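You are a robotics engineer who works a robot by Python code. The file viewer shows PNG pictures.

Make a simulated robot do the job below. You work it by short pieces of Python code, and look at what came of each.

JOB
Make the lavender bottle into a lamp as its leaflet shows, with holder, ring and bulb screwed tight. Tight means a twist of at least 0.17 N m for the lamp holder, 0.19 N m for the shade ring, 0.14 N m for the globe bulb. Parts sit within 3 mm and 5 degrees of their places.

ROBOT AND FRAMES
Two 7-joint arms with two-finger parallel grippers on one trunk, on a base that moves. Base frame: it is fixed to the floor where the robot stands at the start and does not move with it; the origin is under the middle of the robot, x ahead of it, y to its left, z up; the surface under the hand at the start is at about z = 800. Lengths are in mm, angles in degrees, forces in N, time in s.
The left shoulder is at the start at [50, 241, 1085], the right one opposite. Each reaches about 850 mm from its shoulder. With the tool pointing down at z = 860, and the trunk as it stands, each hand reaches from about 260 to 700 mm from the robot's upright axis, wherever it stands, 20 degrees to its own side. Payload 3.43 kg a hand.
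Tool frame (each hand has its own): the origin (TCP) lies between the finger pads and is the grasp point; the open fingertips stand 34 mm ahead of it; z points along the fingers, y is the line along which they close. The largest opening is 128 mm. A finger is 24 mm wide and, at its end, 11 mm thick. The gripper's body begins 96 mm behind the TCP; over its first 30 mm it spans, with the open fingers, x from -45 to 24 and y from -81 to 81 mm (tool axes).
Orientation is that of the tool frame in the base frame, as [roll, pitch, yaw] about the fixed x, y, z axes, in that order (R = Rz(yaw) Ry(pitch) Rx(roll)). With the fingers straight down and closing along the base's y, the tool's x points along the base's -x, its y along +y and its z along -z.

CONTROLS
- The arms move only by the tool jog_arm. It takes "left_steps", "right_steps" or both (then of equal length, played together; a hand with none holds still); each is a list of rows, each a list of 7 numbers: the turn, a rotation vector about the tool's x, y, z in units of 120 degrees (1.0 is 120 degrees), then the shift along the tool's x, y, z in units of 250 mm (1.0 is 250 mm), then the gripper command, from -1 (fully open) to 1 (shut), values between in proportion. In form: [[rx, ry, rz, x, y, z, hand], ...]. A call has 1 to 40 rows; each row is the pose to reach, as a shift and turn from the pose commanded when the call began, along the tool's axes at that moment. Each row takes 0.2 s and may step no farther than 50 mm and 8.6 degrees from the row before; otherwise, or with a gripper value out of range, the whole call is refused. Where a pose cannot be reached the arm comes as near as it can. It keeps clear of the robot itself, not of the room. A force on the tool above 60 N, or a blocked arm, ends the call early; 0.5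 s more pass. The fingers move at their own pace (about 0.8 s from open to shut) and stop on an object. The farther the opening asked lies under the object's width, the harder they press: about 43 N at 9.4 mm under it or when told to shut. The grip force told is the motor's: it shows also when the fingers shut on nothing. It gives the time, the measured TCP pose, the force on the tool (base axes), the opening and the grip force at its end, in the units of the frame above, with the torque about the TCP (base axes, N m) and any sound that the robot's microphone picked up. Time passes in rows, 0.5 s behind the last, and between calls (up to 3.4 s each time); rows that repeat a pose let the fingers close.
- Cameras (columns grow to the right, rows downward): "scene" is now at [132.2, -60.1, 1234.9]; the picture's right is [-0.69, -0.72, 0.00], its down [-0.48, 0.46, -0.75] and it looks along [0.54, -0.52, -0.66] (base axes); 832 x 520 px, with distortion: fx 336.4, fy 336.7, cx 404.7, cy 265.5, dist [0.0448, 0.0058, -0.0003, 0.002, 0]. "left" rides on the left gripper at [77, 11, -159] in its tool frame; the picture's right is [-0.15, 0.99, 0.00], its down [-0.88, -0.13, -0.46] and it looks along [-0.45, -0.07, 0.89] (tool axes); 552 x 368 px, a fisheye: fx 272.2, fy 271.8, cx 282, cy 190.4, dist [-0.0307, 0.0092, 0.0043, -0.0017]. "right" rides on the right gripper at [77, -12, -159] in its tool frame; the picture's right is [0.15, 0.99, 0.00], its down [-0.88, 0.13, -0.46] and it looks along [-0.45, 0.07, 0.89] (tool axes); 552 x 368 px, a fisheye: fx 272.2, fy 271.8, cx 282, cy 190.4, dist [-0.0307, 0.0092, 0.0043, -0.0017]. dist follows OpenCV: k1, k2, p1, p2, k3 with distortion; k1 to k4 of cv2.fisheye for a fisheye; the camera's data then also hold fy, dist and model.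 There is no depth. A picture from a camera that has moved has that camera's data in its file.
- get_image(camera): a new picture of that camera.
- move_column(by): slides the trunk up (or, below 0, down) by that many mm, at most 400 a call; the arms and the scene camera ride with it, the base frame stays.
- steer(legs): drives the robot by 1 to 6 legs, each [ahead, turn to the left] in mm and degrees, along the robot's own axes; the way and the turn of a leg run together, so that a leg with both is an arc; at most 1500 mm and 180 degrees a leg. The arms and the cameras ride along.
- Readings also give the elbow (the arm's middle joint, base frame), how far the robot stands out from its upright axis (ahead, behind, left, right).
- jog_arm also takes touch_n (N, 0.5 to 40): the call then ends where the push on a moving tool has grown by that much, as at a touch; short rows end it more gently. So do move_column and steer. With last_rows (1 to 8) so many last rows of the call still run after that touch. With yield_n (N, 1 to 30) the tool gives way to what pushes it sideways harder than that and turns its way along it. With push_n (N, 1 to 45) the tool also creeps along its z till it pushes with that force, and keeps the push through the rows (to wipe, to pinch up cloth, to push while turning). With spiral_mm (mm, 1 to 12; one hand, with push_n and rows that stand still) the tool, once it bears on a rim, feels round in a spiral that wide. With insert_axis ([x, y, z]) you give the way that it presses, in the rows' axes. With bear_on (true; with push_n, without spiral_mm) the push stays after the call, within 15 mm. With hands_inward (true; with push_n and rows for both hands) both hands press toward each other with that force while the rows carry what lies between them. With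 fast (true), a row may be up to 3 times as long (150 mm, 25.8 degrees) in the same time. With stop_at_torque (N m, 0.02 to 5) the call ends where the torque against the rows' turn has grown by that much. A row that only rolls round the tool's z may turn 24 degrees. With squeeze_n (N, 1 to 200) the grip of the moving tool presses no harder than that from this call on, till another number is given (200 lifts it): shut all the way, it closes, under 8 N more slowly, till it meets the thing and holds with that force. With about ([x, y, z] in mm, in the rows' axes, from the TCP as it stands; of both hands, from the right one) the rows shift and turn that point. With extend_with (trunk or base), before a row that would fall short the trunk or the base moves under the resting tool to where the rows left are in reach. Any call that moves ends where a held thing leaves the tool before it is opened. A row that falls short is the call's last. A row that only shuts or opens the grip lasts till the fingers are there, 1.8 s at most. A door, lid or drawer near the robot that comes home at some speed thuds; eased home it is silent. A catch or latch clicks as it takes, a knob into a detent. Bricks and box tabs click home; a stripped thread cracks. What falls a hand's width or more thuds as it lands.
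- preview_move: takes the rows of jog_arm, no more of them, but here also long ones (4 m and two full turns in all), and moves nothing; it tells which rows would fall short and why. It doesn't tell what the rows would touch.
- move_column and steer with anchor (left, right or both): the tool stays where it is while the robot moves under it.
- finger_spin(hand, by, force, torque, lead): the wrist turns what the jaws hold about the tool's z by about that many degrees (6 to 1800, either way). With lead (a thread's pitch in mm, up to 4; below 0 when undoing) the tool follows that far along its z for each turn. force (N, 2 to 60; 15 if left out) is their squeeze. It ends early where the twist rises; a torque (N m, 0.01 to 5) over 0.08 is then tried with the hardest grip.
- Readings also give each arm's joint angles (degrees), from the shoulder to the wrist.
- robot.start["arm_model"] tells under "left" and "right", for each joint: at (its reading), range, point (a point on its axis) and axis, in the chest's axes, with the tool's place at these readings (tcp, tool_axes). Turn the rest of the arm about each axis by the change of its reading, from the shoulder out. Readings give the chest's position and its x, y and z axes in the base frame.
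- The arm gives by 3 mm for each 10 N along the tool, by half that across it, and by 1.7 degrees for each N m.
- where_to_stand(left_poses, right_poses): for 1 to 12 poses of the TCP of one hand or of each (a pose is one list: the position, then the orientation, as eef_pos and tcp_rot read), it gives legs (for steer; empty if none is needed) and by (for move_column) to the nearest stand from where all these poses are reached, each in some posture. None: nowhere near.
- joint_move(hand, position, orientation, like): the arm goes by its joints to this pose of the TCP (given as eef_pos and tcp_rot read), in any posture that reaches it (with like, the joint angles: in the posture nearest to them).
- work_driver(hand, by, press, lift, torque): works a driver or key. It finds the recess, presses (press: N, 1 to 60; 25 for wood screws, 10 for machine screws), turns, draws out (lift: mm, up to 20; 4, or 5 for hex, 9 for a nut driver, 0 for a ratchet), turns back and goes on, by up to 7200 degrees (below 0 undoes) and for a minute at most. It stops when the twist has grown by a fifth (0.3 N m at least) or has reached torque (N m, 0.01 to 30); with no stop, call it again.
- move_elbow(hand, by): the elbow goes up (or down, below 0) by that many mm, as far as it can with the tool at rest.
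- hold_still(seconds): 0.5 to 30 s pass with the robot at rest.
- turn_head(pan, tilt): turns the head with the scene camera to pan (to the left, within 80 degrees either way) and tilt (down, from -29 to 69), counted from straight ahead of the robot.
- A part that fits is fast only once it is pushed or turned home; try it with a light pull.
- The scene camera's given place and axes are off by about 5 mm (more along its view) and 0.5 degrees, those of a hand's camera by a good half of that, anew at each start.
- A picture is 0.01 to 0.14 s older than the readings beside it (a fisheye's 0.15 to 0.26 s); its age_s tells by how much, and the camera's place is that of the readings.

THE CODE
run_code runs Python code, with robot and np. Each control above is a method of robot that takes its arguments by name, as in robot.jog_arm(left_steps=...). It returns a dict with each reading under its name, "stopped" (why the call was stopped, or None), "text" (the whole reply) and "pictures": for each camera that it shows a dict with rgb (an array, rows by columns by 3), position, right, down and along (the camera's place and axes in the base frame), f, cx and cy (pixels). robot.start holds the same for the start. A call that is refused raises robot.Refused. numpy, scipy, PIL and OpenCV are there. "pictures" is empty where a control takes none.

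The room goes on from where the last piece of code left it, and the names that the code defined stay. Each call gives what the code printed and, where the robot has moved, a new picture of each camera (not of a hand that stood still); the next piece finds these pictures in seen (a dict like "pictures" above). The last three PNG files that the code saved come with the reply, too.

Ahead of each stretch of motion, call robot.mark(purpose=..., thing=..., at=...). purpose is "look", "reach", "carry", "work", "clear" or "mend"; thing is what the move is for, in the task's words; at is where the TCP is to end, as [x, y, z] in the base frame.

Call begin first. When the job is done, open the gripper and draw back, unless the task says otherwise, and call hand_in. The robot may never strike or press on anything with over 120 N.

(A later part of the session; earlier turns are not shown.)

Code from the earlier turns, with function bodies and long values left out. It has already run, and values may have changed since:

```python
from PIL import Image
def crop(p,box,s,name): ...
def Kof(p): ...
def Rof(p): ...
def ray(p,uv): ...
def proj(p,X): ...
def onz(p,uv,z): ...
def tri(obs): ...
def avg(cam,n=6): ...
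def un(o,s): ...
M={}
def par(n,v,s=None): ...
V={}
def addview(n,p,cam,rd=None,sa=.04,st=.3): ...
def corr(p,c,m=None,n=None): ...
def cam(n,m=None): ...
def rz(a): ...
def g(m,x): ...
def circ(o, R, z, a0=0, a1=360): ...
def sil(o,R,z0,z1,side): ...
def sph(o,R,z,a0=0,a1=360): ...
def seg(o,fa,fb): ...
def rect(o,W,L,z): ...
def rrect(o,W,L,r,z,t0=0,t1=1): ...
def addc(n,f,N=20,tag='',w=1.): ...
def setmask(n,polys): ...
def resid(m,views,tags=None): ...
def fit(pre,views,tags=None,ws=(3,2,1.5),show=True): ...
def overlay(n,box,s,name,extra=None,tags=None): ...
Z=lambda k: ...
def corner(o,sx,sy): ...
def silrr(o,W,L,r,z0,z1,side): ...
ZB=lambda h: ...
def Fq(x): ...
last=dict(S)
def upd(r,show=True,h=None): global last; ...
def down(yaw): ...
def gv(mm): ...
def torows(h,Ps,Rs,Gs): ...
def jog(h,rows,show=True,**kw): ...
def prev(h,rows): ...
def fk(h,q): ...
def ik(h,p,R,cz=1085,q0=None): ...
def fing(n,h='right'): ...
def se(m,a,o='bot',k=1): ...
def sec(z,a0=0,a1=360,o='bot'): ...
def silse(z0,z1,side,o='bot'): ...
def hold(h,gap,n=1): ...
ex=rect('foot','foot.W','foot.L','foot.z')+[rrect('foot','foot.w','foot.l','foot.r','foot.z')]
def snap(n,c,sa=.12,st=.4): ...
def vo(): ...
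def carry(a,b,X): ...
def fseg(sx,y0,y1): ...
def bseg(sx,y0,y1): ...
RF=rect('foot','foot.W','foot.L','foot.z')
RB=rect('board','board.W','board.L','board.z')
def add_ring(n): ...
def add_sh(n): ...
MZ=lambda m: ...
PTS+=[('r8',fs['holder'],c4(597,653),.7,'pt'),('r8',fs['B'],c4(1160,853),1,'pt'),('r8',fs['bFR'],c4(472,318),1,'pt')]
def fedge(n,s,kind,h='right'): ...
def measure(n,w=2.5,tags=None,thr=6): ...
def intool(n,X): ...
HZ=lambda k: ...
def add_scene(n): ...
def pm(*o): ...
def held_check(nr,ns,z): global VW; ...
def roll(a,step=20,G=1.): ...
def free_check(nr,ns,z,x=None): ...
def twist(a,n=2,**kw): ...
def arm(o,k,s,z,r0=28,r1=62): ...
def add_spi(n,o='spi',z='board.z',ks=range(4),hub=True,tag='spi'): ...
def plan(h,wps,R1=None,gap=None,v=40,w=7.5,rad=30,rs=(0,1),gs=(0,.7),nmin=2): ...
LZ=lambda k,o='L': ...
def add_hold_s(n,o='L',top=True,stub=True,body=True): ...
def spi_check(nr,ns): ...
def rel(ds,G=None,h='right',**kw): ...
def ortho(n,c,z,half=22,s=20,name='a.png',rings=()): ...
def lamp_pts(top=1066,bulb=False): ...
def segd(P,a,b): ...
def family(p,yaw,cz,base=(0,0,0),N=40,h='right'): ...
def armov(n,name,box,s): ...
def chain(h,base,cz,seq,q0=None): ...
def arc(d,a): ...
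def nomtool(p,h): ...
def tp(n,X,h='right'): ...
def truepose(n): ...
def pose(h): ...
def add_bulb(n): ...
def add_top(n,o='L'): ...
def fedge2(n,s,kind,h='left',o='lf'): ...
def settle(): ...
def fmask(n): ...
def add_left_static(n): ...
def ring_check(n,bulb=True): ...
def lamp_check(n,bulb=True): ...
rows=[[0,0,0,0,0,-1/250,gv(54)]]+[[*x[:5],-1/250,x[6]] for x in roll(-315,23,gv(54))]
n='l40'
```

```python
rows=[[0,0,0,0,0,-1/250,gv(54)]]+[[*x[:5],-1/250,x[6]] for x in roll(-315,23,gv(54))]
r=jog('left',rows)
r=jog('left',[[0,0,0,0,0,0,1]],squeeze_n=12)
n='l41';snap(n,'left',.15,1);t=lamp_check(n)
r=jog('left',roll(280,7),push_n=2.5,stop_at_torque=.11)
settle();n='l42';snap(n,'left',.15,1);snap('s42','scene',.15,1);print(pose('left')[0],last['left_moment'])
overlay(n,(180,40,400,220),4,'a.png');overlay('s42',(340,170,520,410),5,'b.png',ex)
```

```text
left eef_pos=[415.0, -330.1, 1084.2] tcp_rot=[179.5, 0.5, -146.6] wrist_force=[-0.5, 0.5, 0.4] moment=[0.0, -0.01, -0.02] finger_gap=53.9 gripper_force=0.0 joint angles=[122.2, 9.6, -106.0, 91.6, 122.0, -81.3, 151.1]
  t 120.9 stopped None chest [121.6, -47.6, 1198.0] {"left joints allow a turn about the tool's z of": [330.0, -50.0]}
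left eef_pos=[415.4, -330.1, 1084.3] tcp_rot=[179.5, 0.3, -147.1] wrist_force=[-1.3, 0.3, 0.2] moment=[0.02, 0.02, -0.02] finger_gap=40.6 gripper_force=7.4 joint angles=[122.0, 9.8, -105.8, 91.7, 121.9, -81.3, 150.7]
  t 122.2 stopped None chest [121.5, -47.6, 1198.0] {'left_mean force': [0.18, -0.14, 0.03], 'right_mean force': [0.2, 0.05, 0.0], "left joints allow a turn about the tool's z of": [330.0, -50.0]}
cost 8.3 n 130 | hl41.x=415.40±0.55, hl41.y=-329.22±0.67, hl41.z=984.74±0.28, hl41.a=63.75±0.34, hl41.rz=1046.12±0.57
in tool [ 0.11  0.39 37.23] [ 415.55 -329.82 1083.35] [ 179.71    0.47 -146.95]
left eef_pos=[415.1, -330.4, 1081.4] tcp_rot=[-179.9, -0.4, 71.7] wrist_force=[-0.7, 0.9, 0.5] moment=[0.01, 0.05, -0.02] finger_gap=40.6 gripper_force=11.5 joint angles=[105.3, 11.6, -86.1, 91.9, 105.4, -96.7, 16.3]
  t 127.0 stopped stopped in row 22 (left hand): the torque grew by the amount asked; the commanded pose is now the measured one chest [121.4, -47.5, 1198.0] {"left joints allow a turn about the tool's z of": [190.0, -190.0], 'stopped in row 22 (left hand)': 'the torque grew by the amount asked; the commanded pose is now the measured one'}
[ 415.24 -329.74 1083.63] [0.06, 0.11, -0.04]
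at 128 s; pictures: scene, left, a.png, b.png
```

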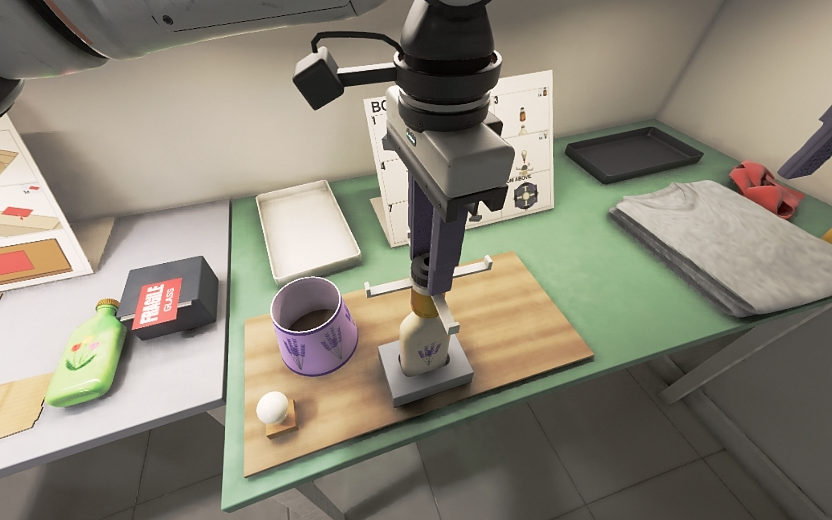

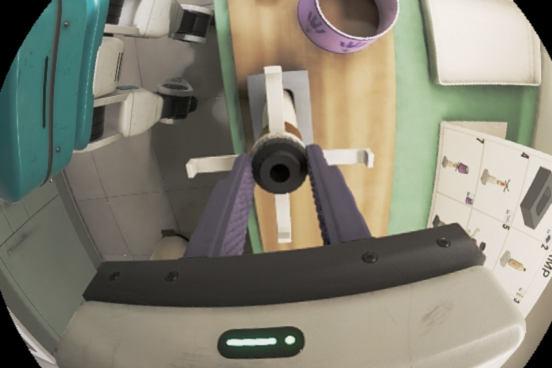

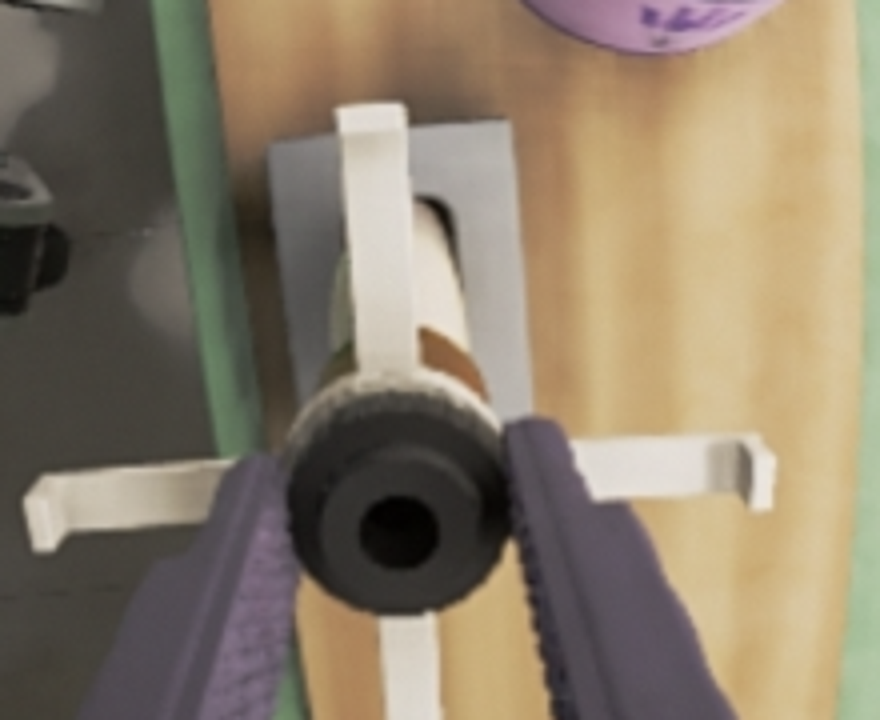

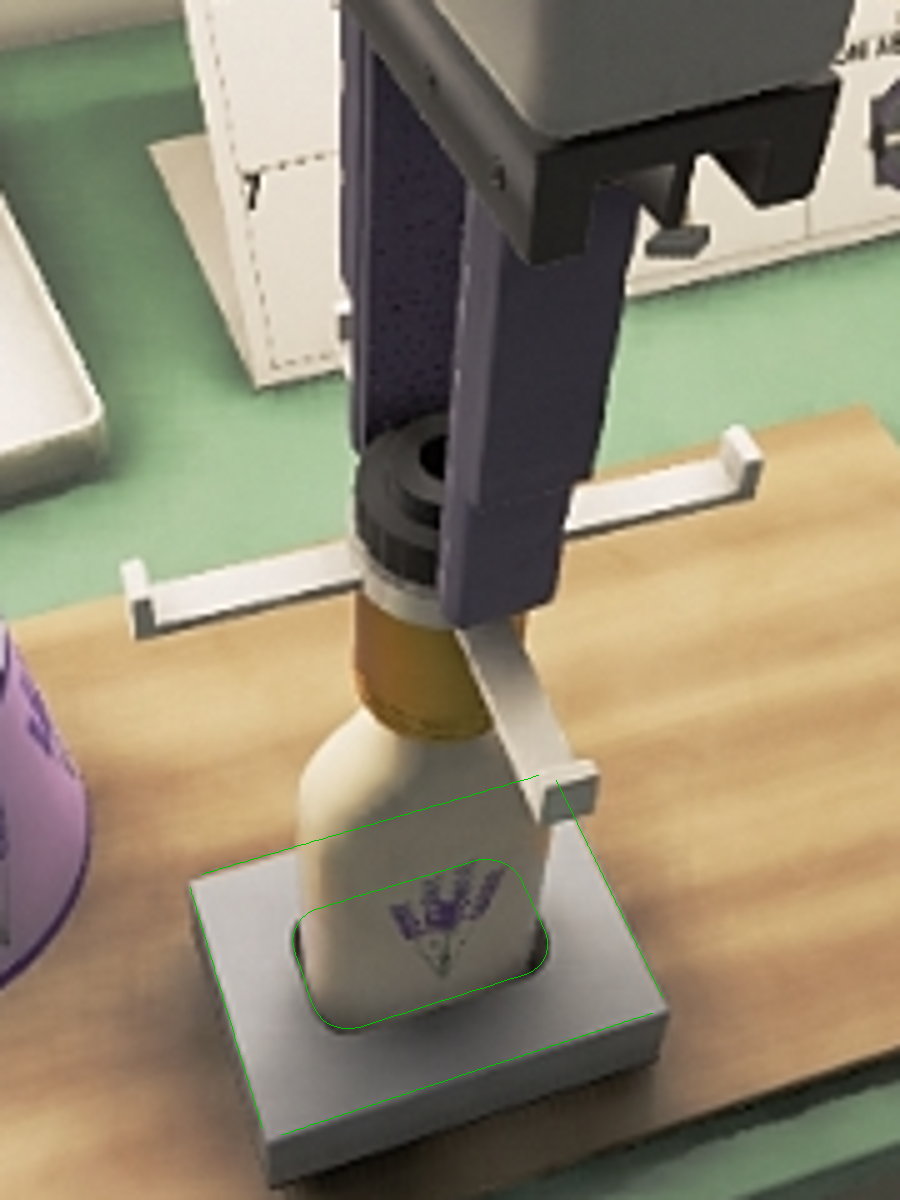

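```python
r=jog('left',roll(40,1),stop_at_torque=.28,squeeze_n=18)
r=jog('left',[[0,0,1/120,0,0,0,1]]*3)
snap('s43','scene',.15,1);overlay('s43',(340,170,520,410),5,'b.png',ex)
```

```text
left eef_pos=[416.3, -332.0, 1081.4] tcp_rot=[-179.9, -0.3, 65.0] wrist_force=[0.3, 0.7, -0.2] moment=[0.01, -0.03, 0.0] finger_gap=40.2 gripper_force=16.3 joint angles=[104.7, 11.6, -85.4, 91.9, 104.8, -97.2, 9.9]
  t 129.7 stopped stopped in row 9 (left hand): the torque grew by the amount asked; the commanded pose is now the measured one chest [121.5, -47.6, 1198.0] {"left joints allow a turn about the tool's z of": [180.0, -190.0], 'stopped in row 9 (left hand)': 'the torque grew by the amount asked; the commanded pose is now the measured one'}
left eef_pos=[416.4, -332.0, 1081.4] tcp_rot=[-180.0, -0.4, 64.5] wrist_force=[0.1, 0.0, 0.3] moment=[0.03, -0.02, 0.2] finger_gap=40.2 gripper_force=16.9 joint angles=[104.6, 11.6, -85.3, 91.8, 104.7, -97.3, 9.3]
  t 130.4 stopped None chest [121.5, -47.6, 1198.0] {'left_mean force': [-0.19, -0.4, -0.19], 'right_mean force': [-0.43, -0.12, 0.36], "left joints allow a turn about the tool's z of": [180.0, -190.0]}
at 130 s; pictures: scene, left, b.png
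```

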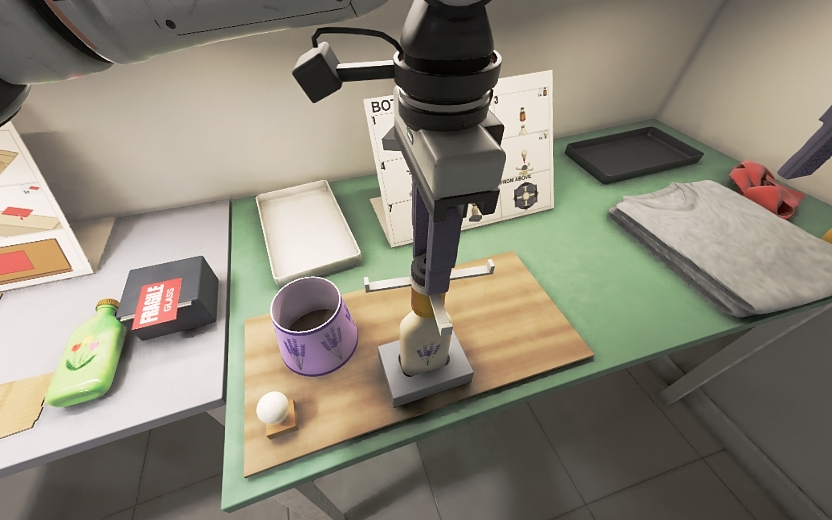

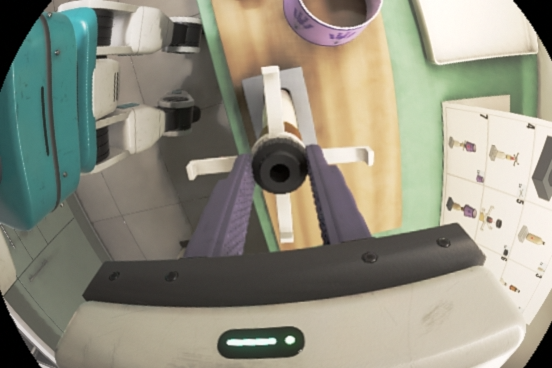

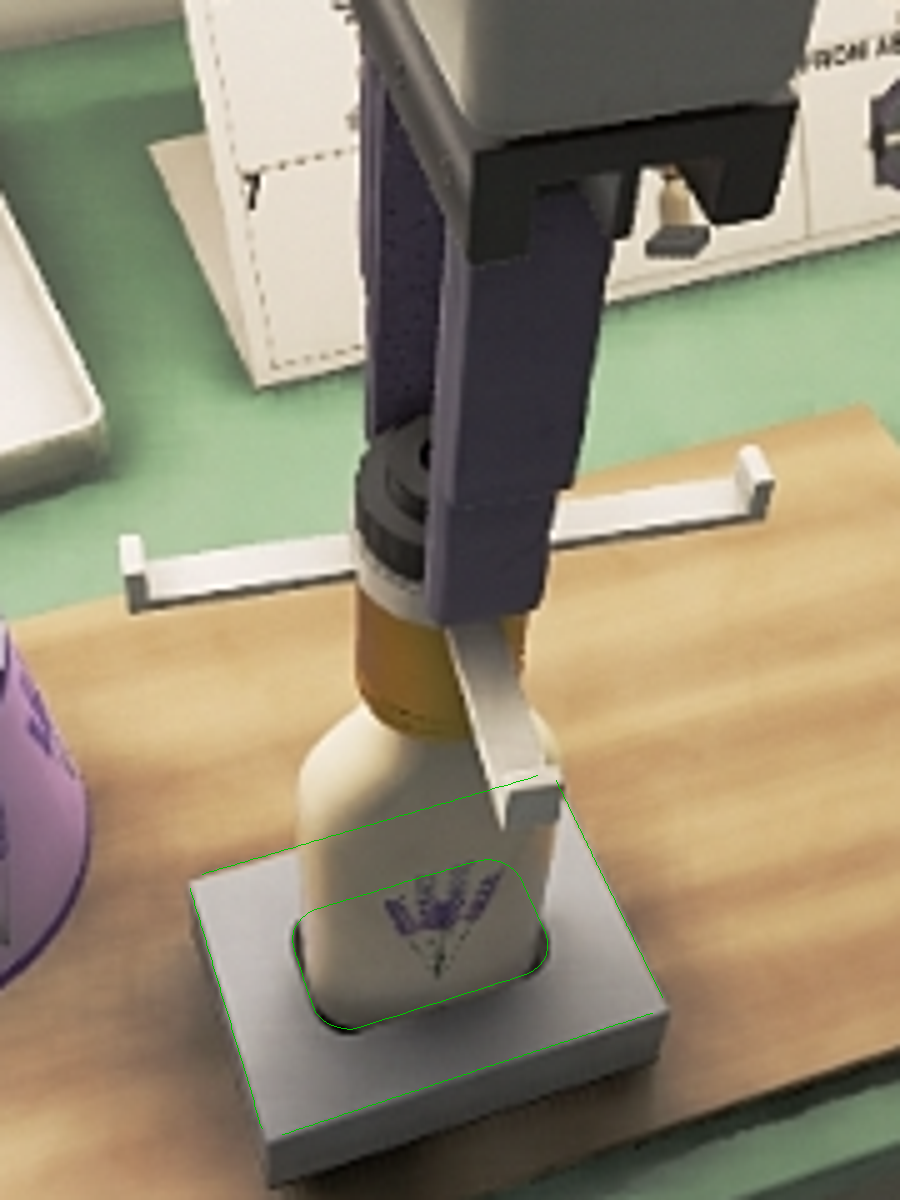

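```python
r=jog('left',[[0,0,.5/120,0,0,0,1]]*3)
settle();print(last['left_moment'])
```

```text
left eef_pos=[416.4, -332.0, 1081.4] tcp_rot=[-180.0, -0.4, 63.9] wrist_force=[-0.7, 0.4, -0.5] moment=[0.01, -0.02, 0.2] finger_gap=40.2 gripper_force=16.1 joint angles=[104.6, 11.6, -85.2, 91.8, 104.7, -97.4, 8.6]
  t 131.1 stopped None chest [121.5, -47.6, 1198.0] {'left_mean force': [0.31, -0.23, -0.04], 'right_mean force': [-0.13, 0.29, 0.41], "left joints allow a turn about the tool's z of": [180.0, -190.0]}
[0.01, 0.04, 0.19]
at 132 s; pictures: scene
```

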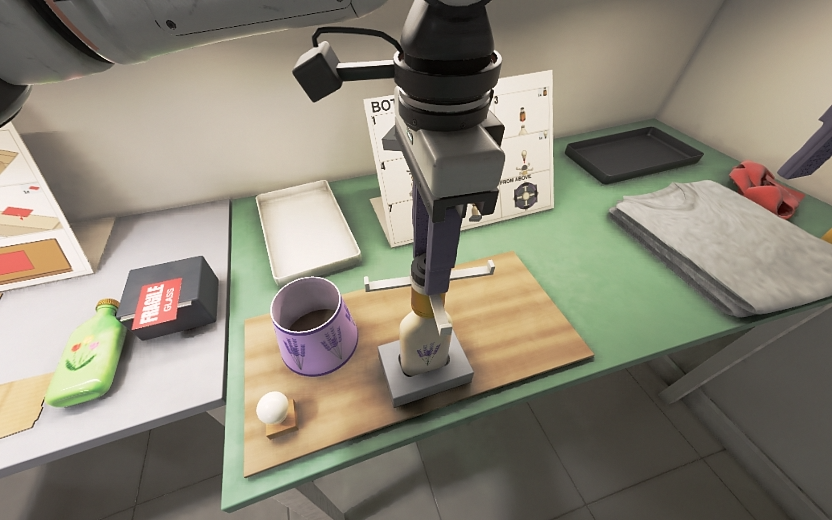

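```python
def angles(n,a0=62):
    o='a'+n;f='f'+n
    par(o+'.x',415.5);par(o+'.y',-330);par(o+'.a',a0);par(f+'.x',M['foot.x']);par(f+'.y',M['foot.y']);par(f+'.a',M['foot.a'])
    V[n]['curves']=[]
    addc(n,[RB[0],RB[2],RB[3]],25,'board');add_sh(n);R_=rect(f,'foot.W','foot.L','foot.z');addc(n,[R_[0],R_[2],R_[3]],20,'foot')
    addc(n,[arm(o,k,s,lambda m:m['sp.z']+m['spi.t'],35,64) for k in (0,1,2) for s in (1,-1)],8,'sp')
    fit([o,f,n],[n],ws=(3,2,1.5),show=False);print(n,'carrier',np.array([M[o+'.'+k] for k in 'xya']),'foot',np.array([M[f+'.'+k] for k in 'xya']))
snap('s44','scene',.15,1);snap('l44','left',.15,1)
for n,a in (('s40',63.7),('s42',67),('s43',61.5),('s44',61.5)): angles(n,a)
ims=[Image.fromarray(V[n]['p']['rgb']).crop((385,300,465,390)).resize((400,450),Image.BICUBIC) for n in('s40','s42','s43','s44')]
Image.fromarray(np.hstack(ims)).save('a.png')
ims=[Image.fromarray(V[n]['p']['rgb']).crop((180,55,380,250)).resize((800,780),Image.BICUBIC) for n in('l42','l44')]
Image.fromarray(np.hstack(ims)).save('b.png')
```

```text
s40 carrier [ 416.9  -329.68   63.65] foot [ 417.15 -331.14  -20.84]
s42 carrier [ 416.89 -329.35   67.1 ] foot [ 417.15 -331.    -20.82]
s43 carrier [ 417.13 -329.84   61.42] foot [ 417.18 -330.96  -20.82]
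s44 carrier [ 417.19 -329.86   60.89] foot [ 417.18 -331.    -20.84]
at 132 s; pictures: a.png, b.png
```

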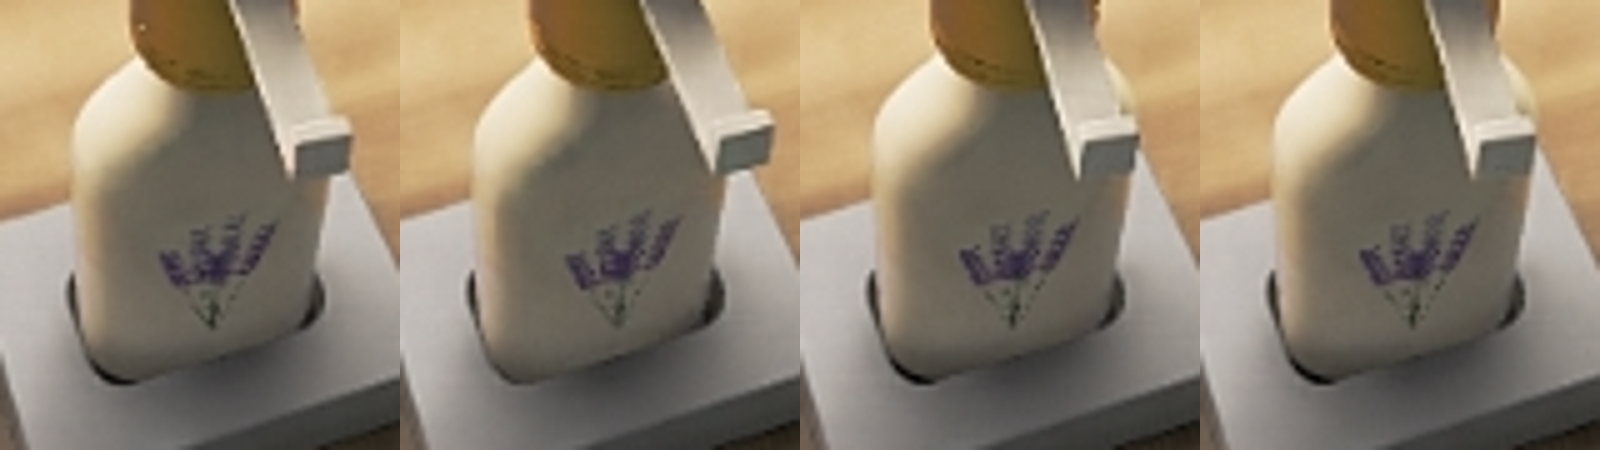

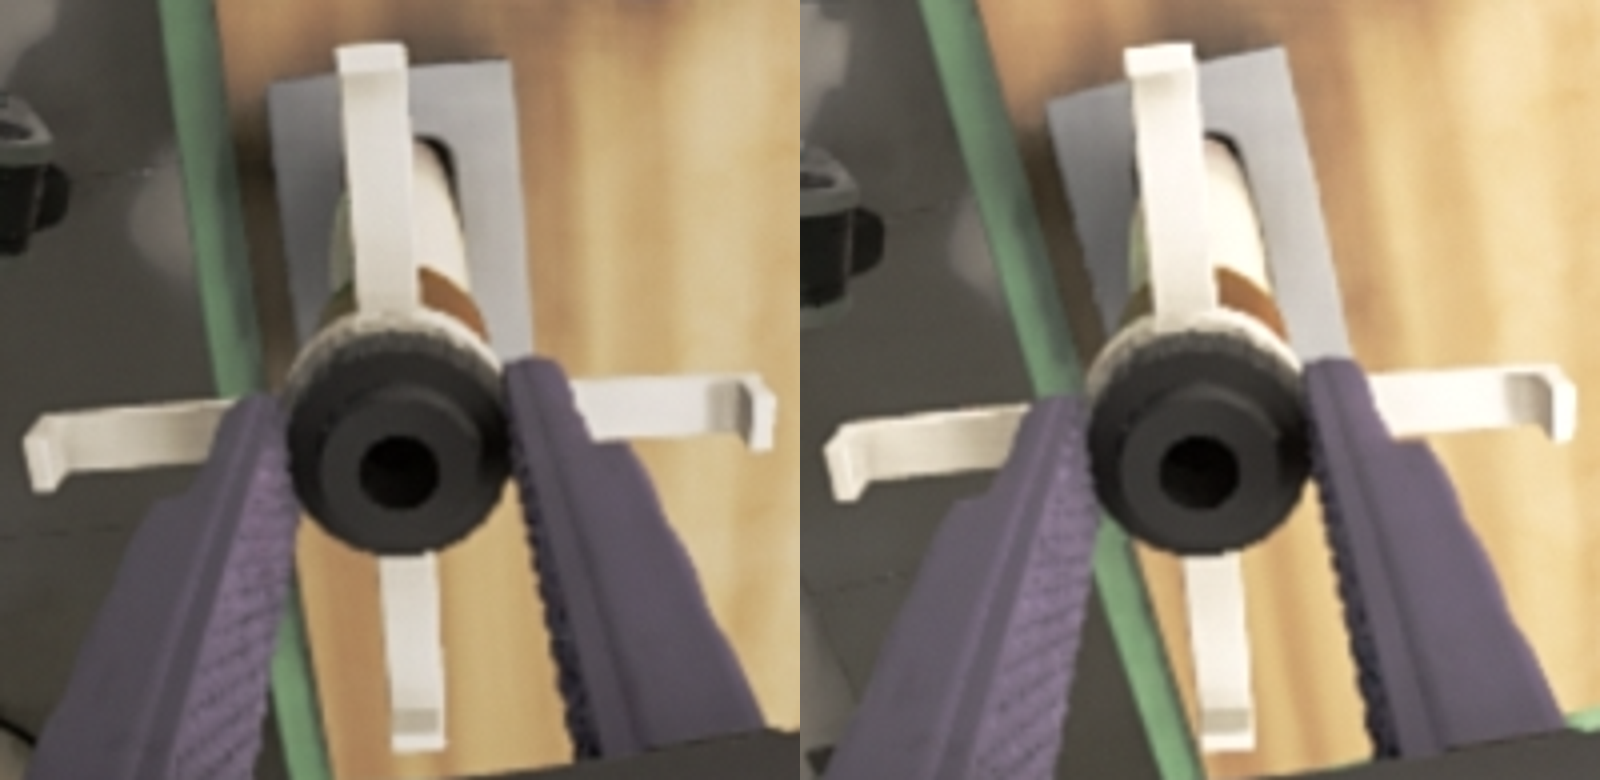

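```python
r=jog('left',roll(3,1)+[[0,0,3/120,0,0,0,1]])
ms=[]
for i in range(2): settle();ms.append(last['left_moment'][2])
print(ms);snap('s45','scene',.15,1);angles('s45',59)
```

```text
left eef_pos=[416.0, -331.7, 1081.4] tcp_rot=[179.9, -0.3, 61.4] wrist_force=[-0.3, -0.6, -0.4] moment=[-0.04, -0.09, 0.32] finger_gap=40.2 gripper_force=16.7 joint angles=[104.4, 11.6, -85.0, 92.1, 104.4, -97.5, 6.3]
  t 132.5 stopped None chest [121.6, -47.7, 1198.0] {"left joints allow a turn about the tool's z of": [180.0, -200.0]}
[0.25, 0.18]
s45 carrier [ 416.68 -329.46   58.57] foot [ 417.19 -330.94  -20.85]
at 134 s; pictures: scene
```

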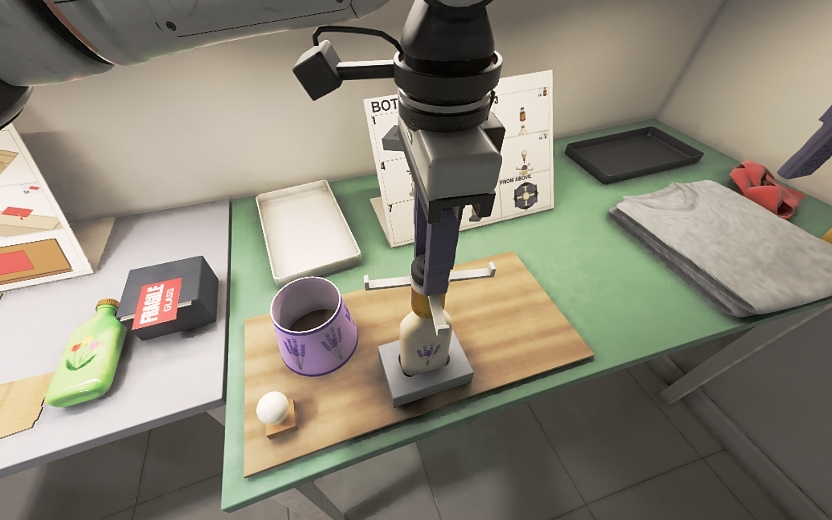

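```python
robot.mark(purpose='clear',thing='shade ring',at=[416,-331,1125])
r=jog('left',hold('left',60),show=False)
robot.mark(purpose='reach',thing='globe bulb',at=[487.6,-116.5,877])
p0=pose('left')[0]
rows=plan('left',[[p0[0],p0[1],1135],[486.3,-125,1115],[486.3,-118,960],[486.3,-118,915]],140,60,rad=35,rs=(.05,.95))
prev('left',rows)
r=jog('left',rows)
settle();n='l46';snap(n,'left',.15,1);snap('s46','scene',.15,1)
overlay(n,(130,0,470,280),4,'a.png',[sph('bulb','bulb.R','bulb.z')]+RB);overlay('s46',(340,210,520,410),6,'b.png',ex)
ims=[Image.fromarray(V[v]['p']['rgb']).crop(b).resize((700,700),Image.BICUBIC) for v,b in (('s0',(225,305,295,375)),('s29',(240,380,310,450)))]
Image.fromarray(np.hstack(ims)).save('c.png')
```

```text
15 rows: every row is in reach
left eef_pos=[486.6, -119.6, 913.2] tcp_rot=[179.8, -0.4, 139.8] wrist_force=[0.2, -0.4, 0.1] moment=[-0.07, 0.02, 0.02] finger_gap=60.3 gripper_force=0.1 joint angles=[90.0, 55.0, -101.0, 133.7, 82.6, -82.2, 82.0]
  t 137.8 stopped None chest [121.6, -47.6, 1198.3] {"left joints allow a turn about the tool's z of": [250.0, -90.0]}
at 138 s; pictures: scene, left, a.png, b.png, c.png
```

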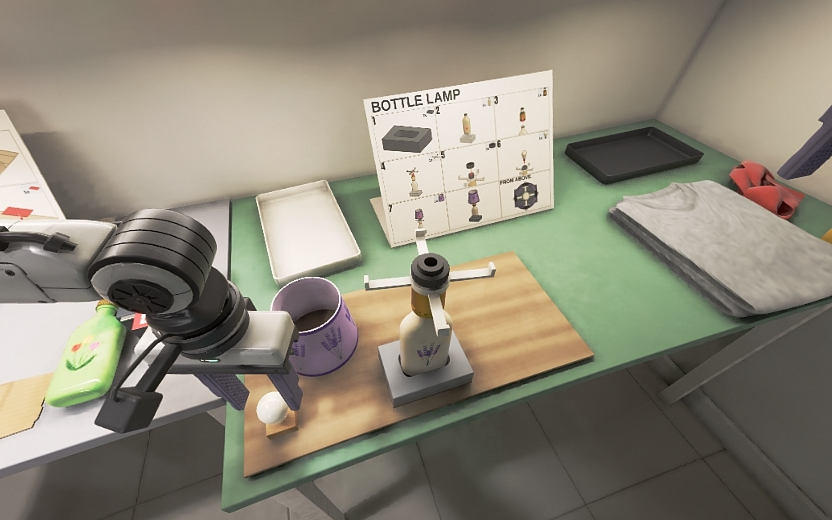

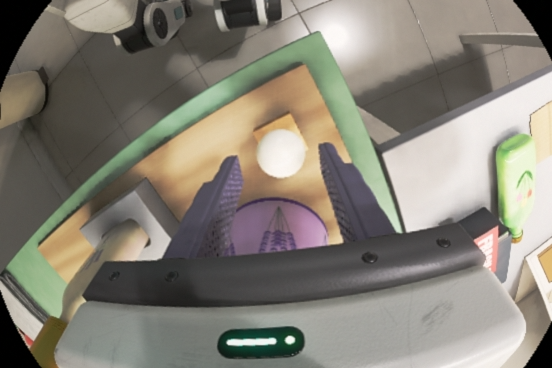

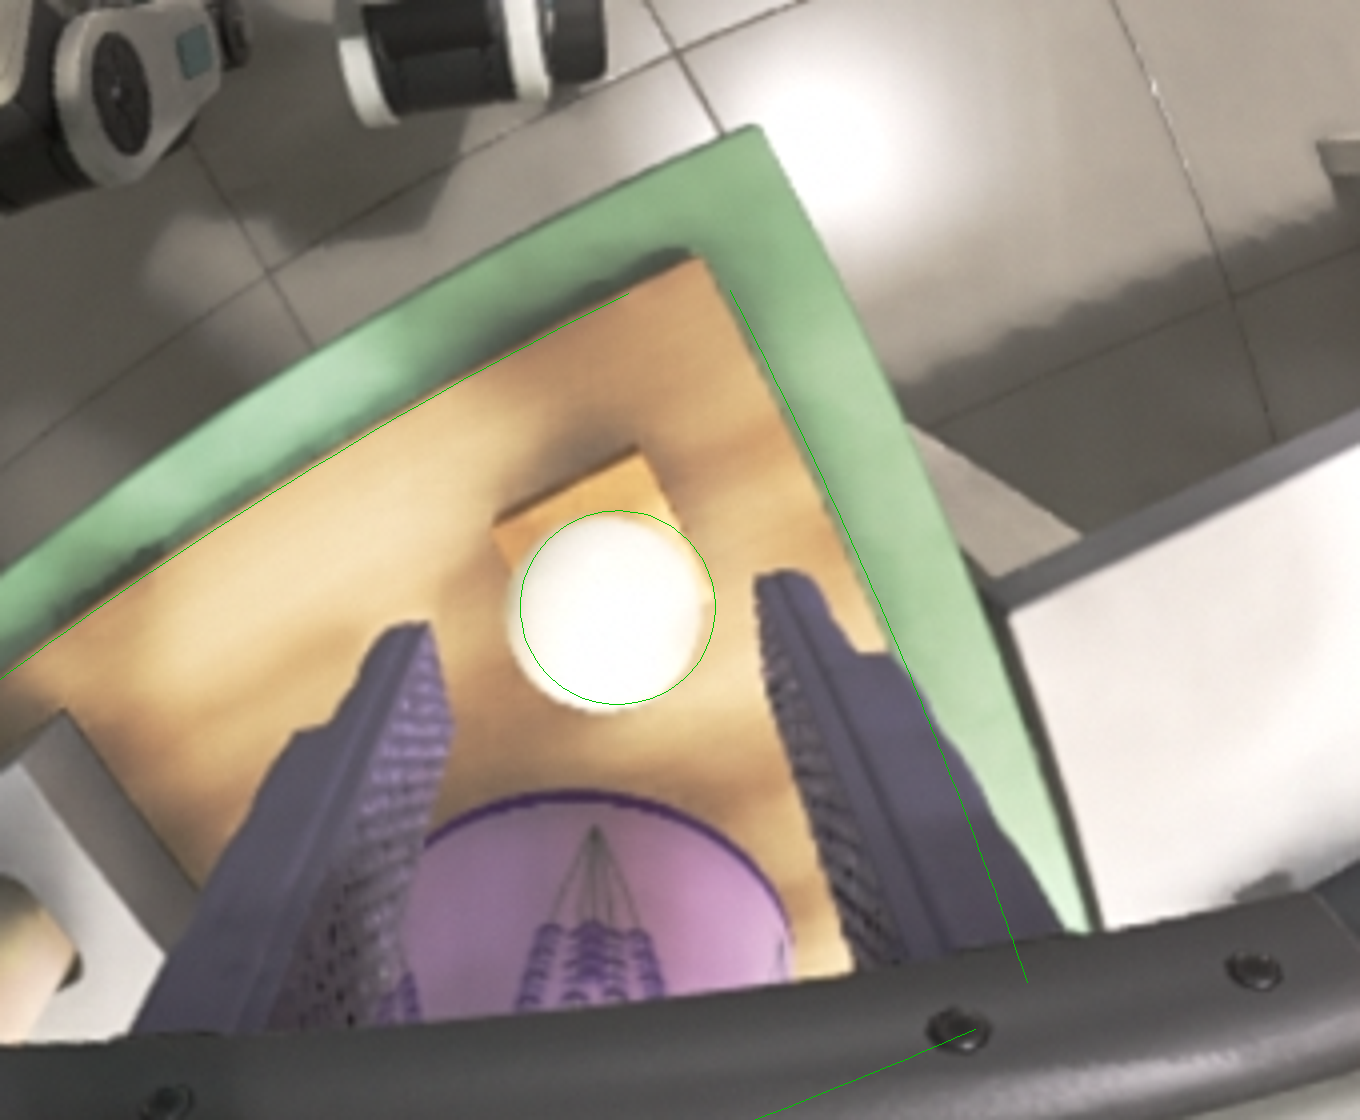

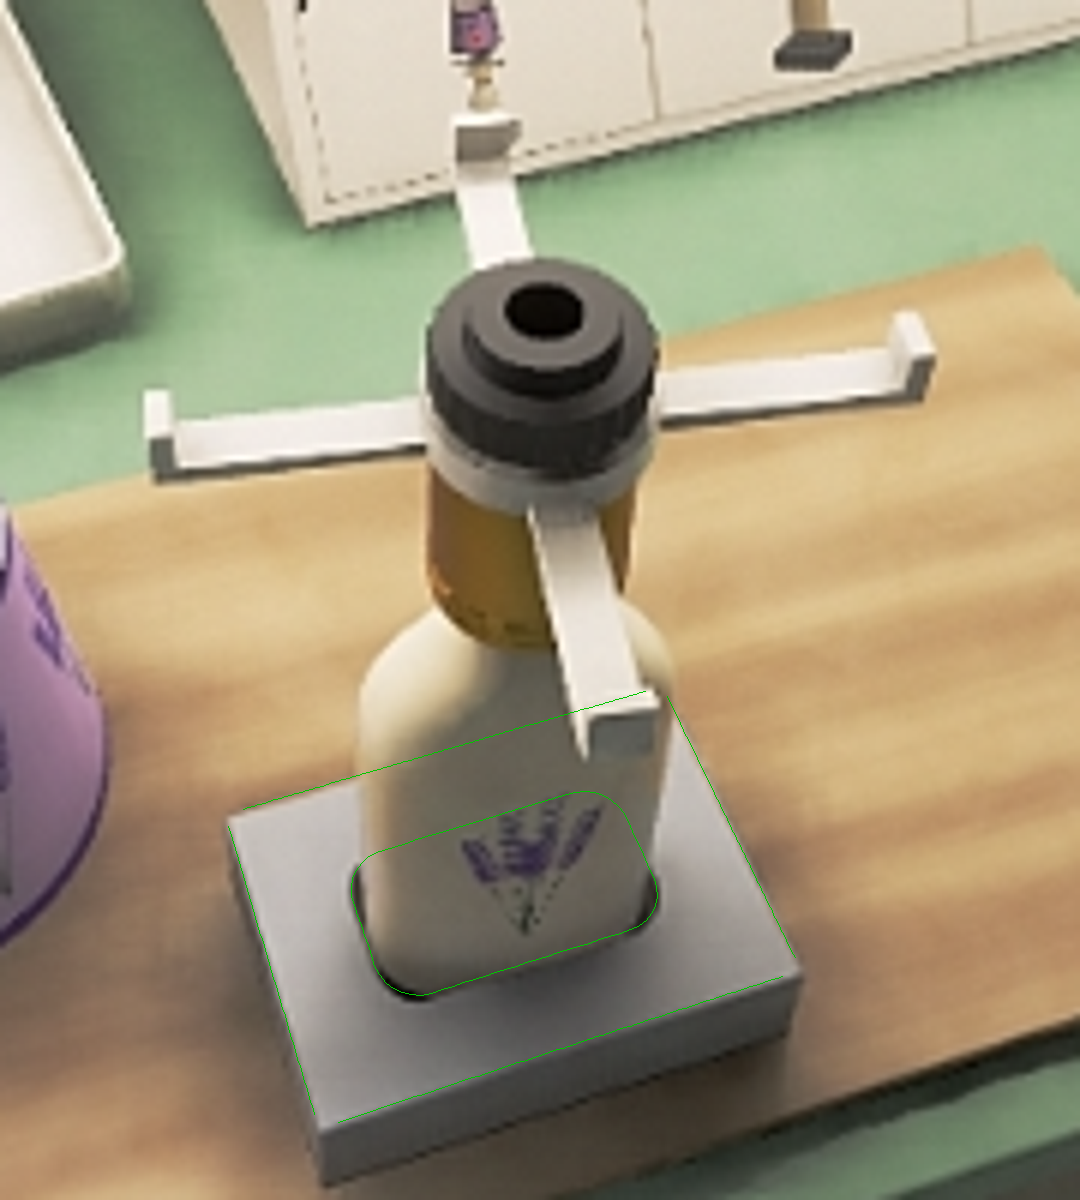

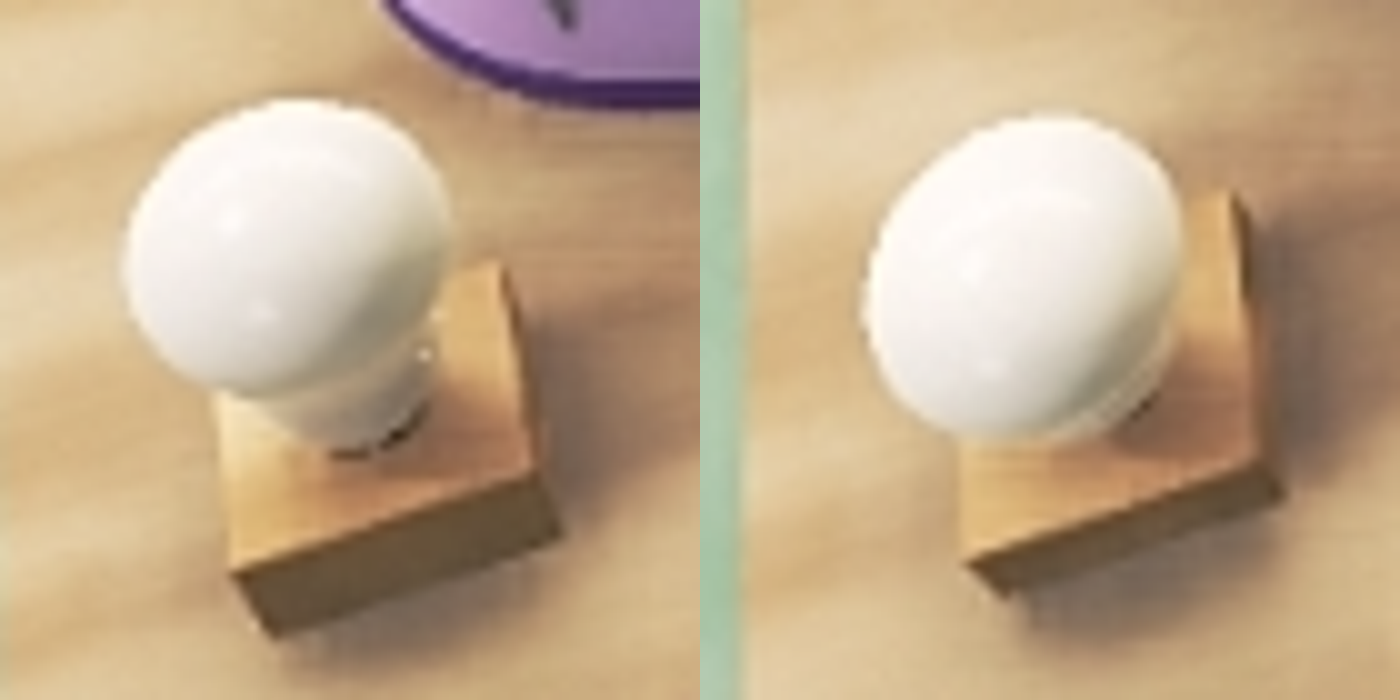

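```python
n='l46';addc(n,sph('bulb','bulb.R','bulb.z',-120,120),30,'bulb');addc(n,[RB[2],bseg(-1,120,280)],16,'board');addc(n,circ('sh','sh.Rb','board.z',-50,50),20,'sh');addc(n,[RF[2],RF[3]],12,'foot')
fit([n],[n],ws=(4,2,1.5))
for k,v in dict(x=487.6,y=-116.5,a=-21,W=36,L=36,z=822).items(): par('blk.'+k,v)
a=un((225,305),10);b=un((240,380),10);c=un((130,0),4)
PTS+=[('s0',corner('blk',-1,1),a(233,572),.4,'blk'),('s0',corner('blk',-1,-1),a(533,467),.4,'blk'),('s0',corner('blk',1,-1),a(500,260),.4,'blk'),('s29',corner('blk',-1,1),b(265,563),.4,'blk'),('s29',corner('blk',-1,-1),b(553,459),.4,'blk'),('s29',corner('blk',1,-1),b(527,190),.4,'blk'),('l46',corner('blk',-1,1),c(640,452),.4,'blk'),('l46',corner('blk',-1,-1),c(494,527),.4,'blk')]
fit(['blk'],['s0','s29','l46'],['blk'],ws=(0,));pm('bulb')
BC=np.array([M['bulb.x'],M['bulb.y'],M['bulb.z']]);print(intool(n,BC))
p0,R0=pose('left');pt,_=truepose(n);tgt=p0+BC+[0,0,19]-pt;print(tgt)
r=jog('left',plan('left',[[*tgt[:2],903],tgt],140,54,v=12,rad=4))
settle();n='l47';snap(n,'left',.15,1.5)
addc(n,sph('bulb','bulb.R','bulb.z',-140,140),30,'bulb');addc(n,[RB[2],bseg(-1,120,280)],16,'board');addc(n,circ('sh','sh.Rb','board.z',-50,50),20,'sh');addc(n,[RF[2],RF[3]],12,'foot')
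fit([n],[n],ws=(5,3,1.5));print(intool(n,BC),truepose(n)[1].as_euler('xyz',degrees=True))
overlay(n,(130,0,470,280),4,'a.png')
```

```text
cost 7.5 n 91 | 
cost 7.0 n 22 | blk.x=487.69±0.39, blk.y=-116.14±0.22, blk.a=-20.78±0.45, blk.W=40.32±0.57, blk.L=39.33±0.35, blk.z=822.39±0.66
{'bulb.x': 487.62, 'bulb.y': -116.46, 'bulb.z': 859.11, 'bulb.R': 20.26}
[ 1.2   1.26 55.44]
[ 486.11 -118.94  879.32]
left eef_pos=[488.0, -118.9, 878.4] tcp_rot=[-179.8, 0.2, 140.2] wrist_force=[-0.3, -0.1, -0.1] moment=[0.04, 0.05, 0.03] finger_gap=54.0 gripper_force=0.0 joint angles=[86.4, 54.9, -105.4, 132.7, 75.6, -77.8, 82.8]
  t 139.7 stopped None chest [121.3, -47.8, 1198.6] {"left joints allow a turn about the tool's z of": [260.0, -90.0]}
cost 5.1 n 88 | 
[ 0.64 -0.56 18.48] [-179.74    0.21  140.3 ]
at 140 s; pictures: scene, left, a.png
```

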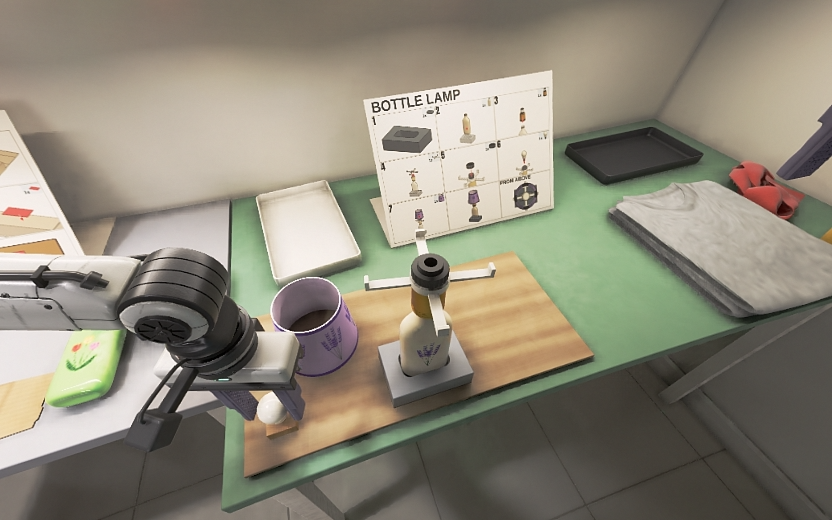

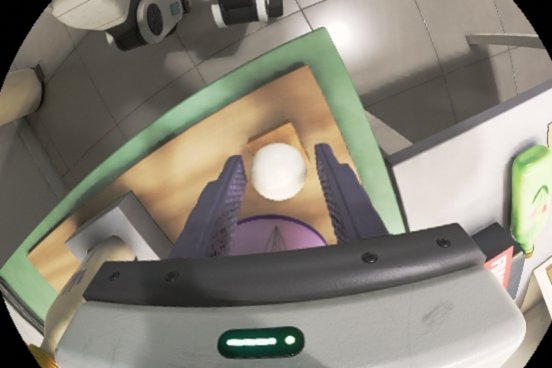

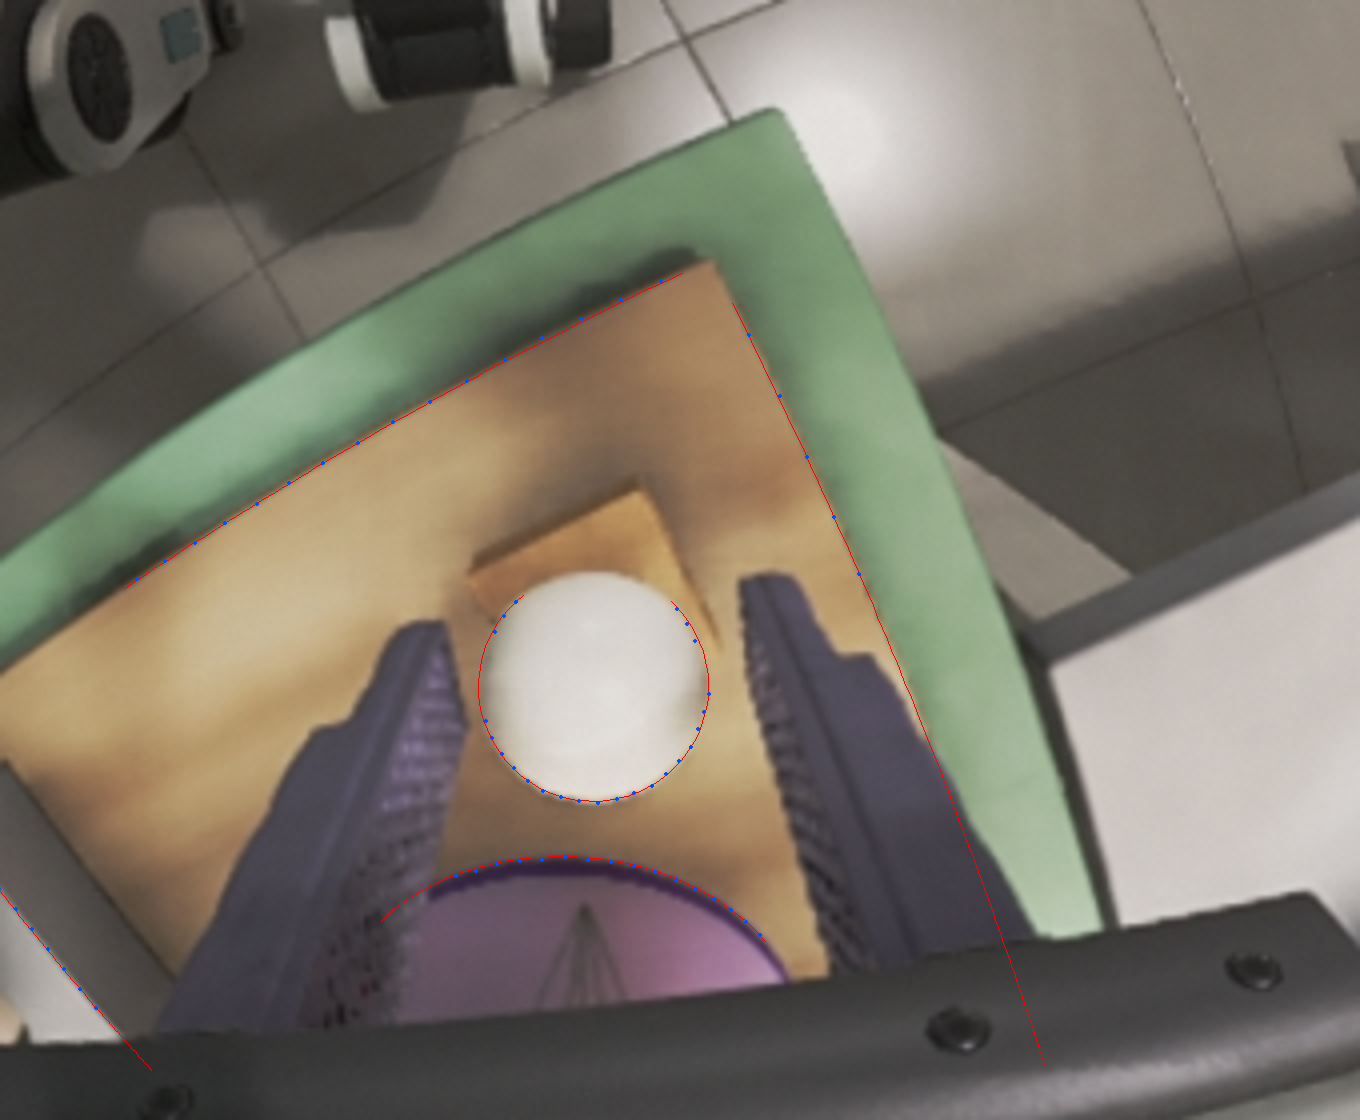

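```python
r=jog('left',[[0,0,0,.3/250,-.9/250,0,1]],squeeze_n=12)
settle();print(last['left_finger_gap'],last['left_gripper_force']);snap('l48','left',.15,1.5)
robot.mark(purpose='carry',thing='globe bulb',at=[416.8,-330,1125])
p0=pose('left')[0]
rows=plan('left',[p0+[0,0,110],[470,-165,1160],[416,-330,1168],[416,-330,1147]],175,rad=50,rs=(.15,.9),v=36)
prev('left',rows)
if 36<last['left_finger_gap']<43: r=jog('left',rows)
settle();n='l49';snap(n,'left',.15,1);snap('s49','scene',.15,1)
overlay(n,(130,0,470,280),4,'a.png');overlay('s49',(370,170,490,310),9,'b.png')
```

```text
left eef_pos=[485.7, -117.3, 878.3] tcp_rot=[-179.7, 0.2, 140.3] wrist_force=[0.0, 0.1, -0.1] moment=[0.0, 0.03, 0.0] finger_gap=38.3 gripper_force=8.5 joint angles=[86.3, 54.7, -105.3, 132.8, 75.6, -77.9, 83.2]
  t 141.8 stopped None chest [121.3, -47.8, 1198.6] {"left joints allow a turn about the tool's z of": [260.0, -90.0]}
38.3 8.0
16 rows: every row is in reach
left eef_pos=[416.7, -330.2, 1146.9] tcp_rot=[179.9, 0.0, 175.0] wrist_force=[-0.2, -0.4, -0.5] moment=[-0.02, 0.0, 0.01] finger_gap=38.3 gripper_force=8.5 joint angles=[116.6, 10.9, -89.2, 86.1, 115.8, -97.3, 115.0]
  t 145.9 stopped None chest [121.2, -47.9, 1198.8] {"left joints allow a turn about the tool's z of": [290.0, -80.0]}
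at 146 s; pictures: scene, left, a.png, b.png
```

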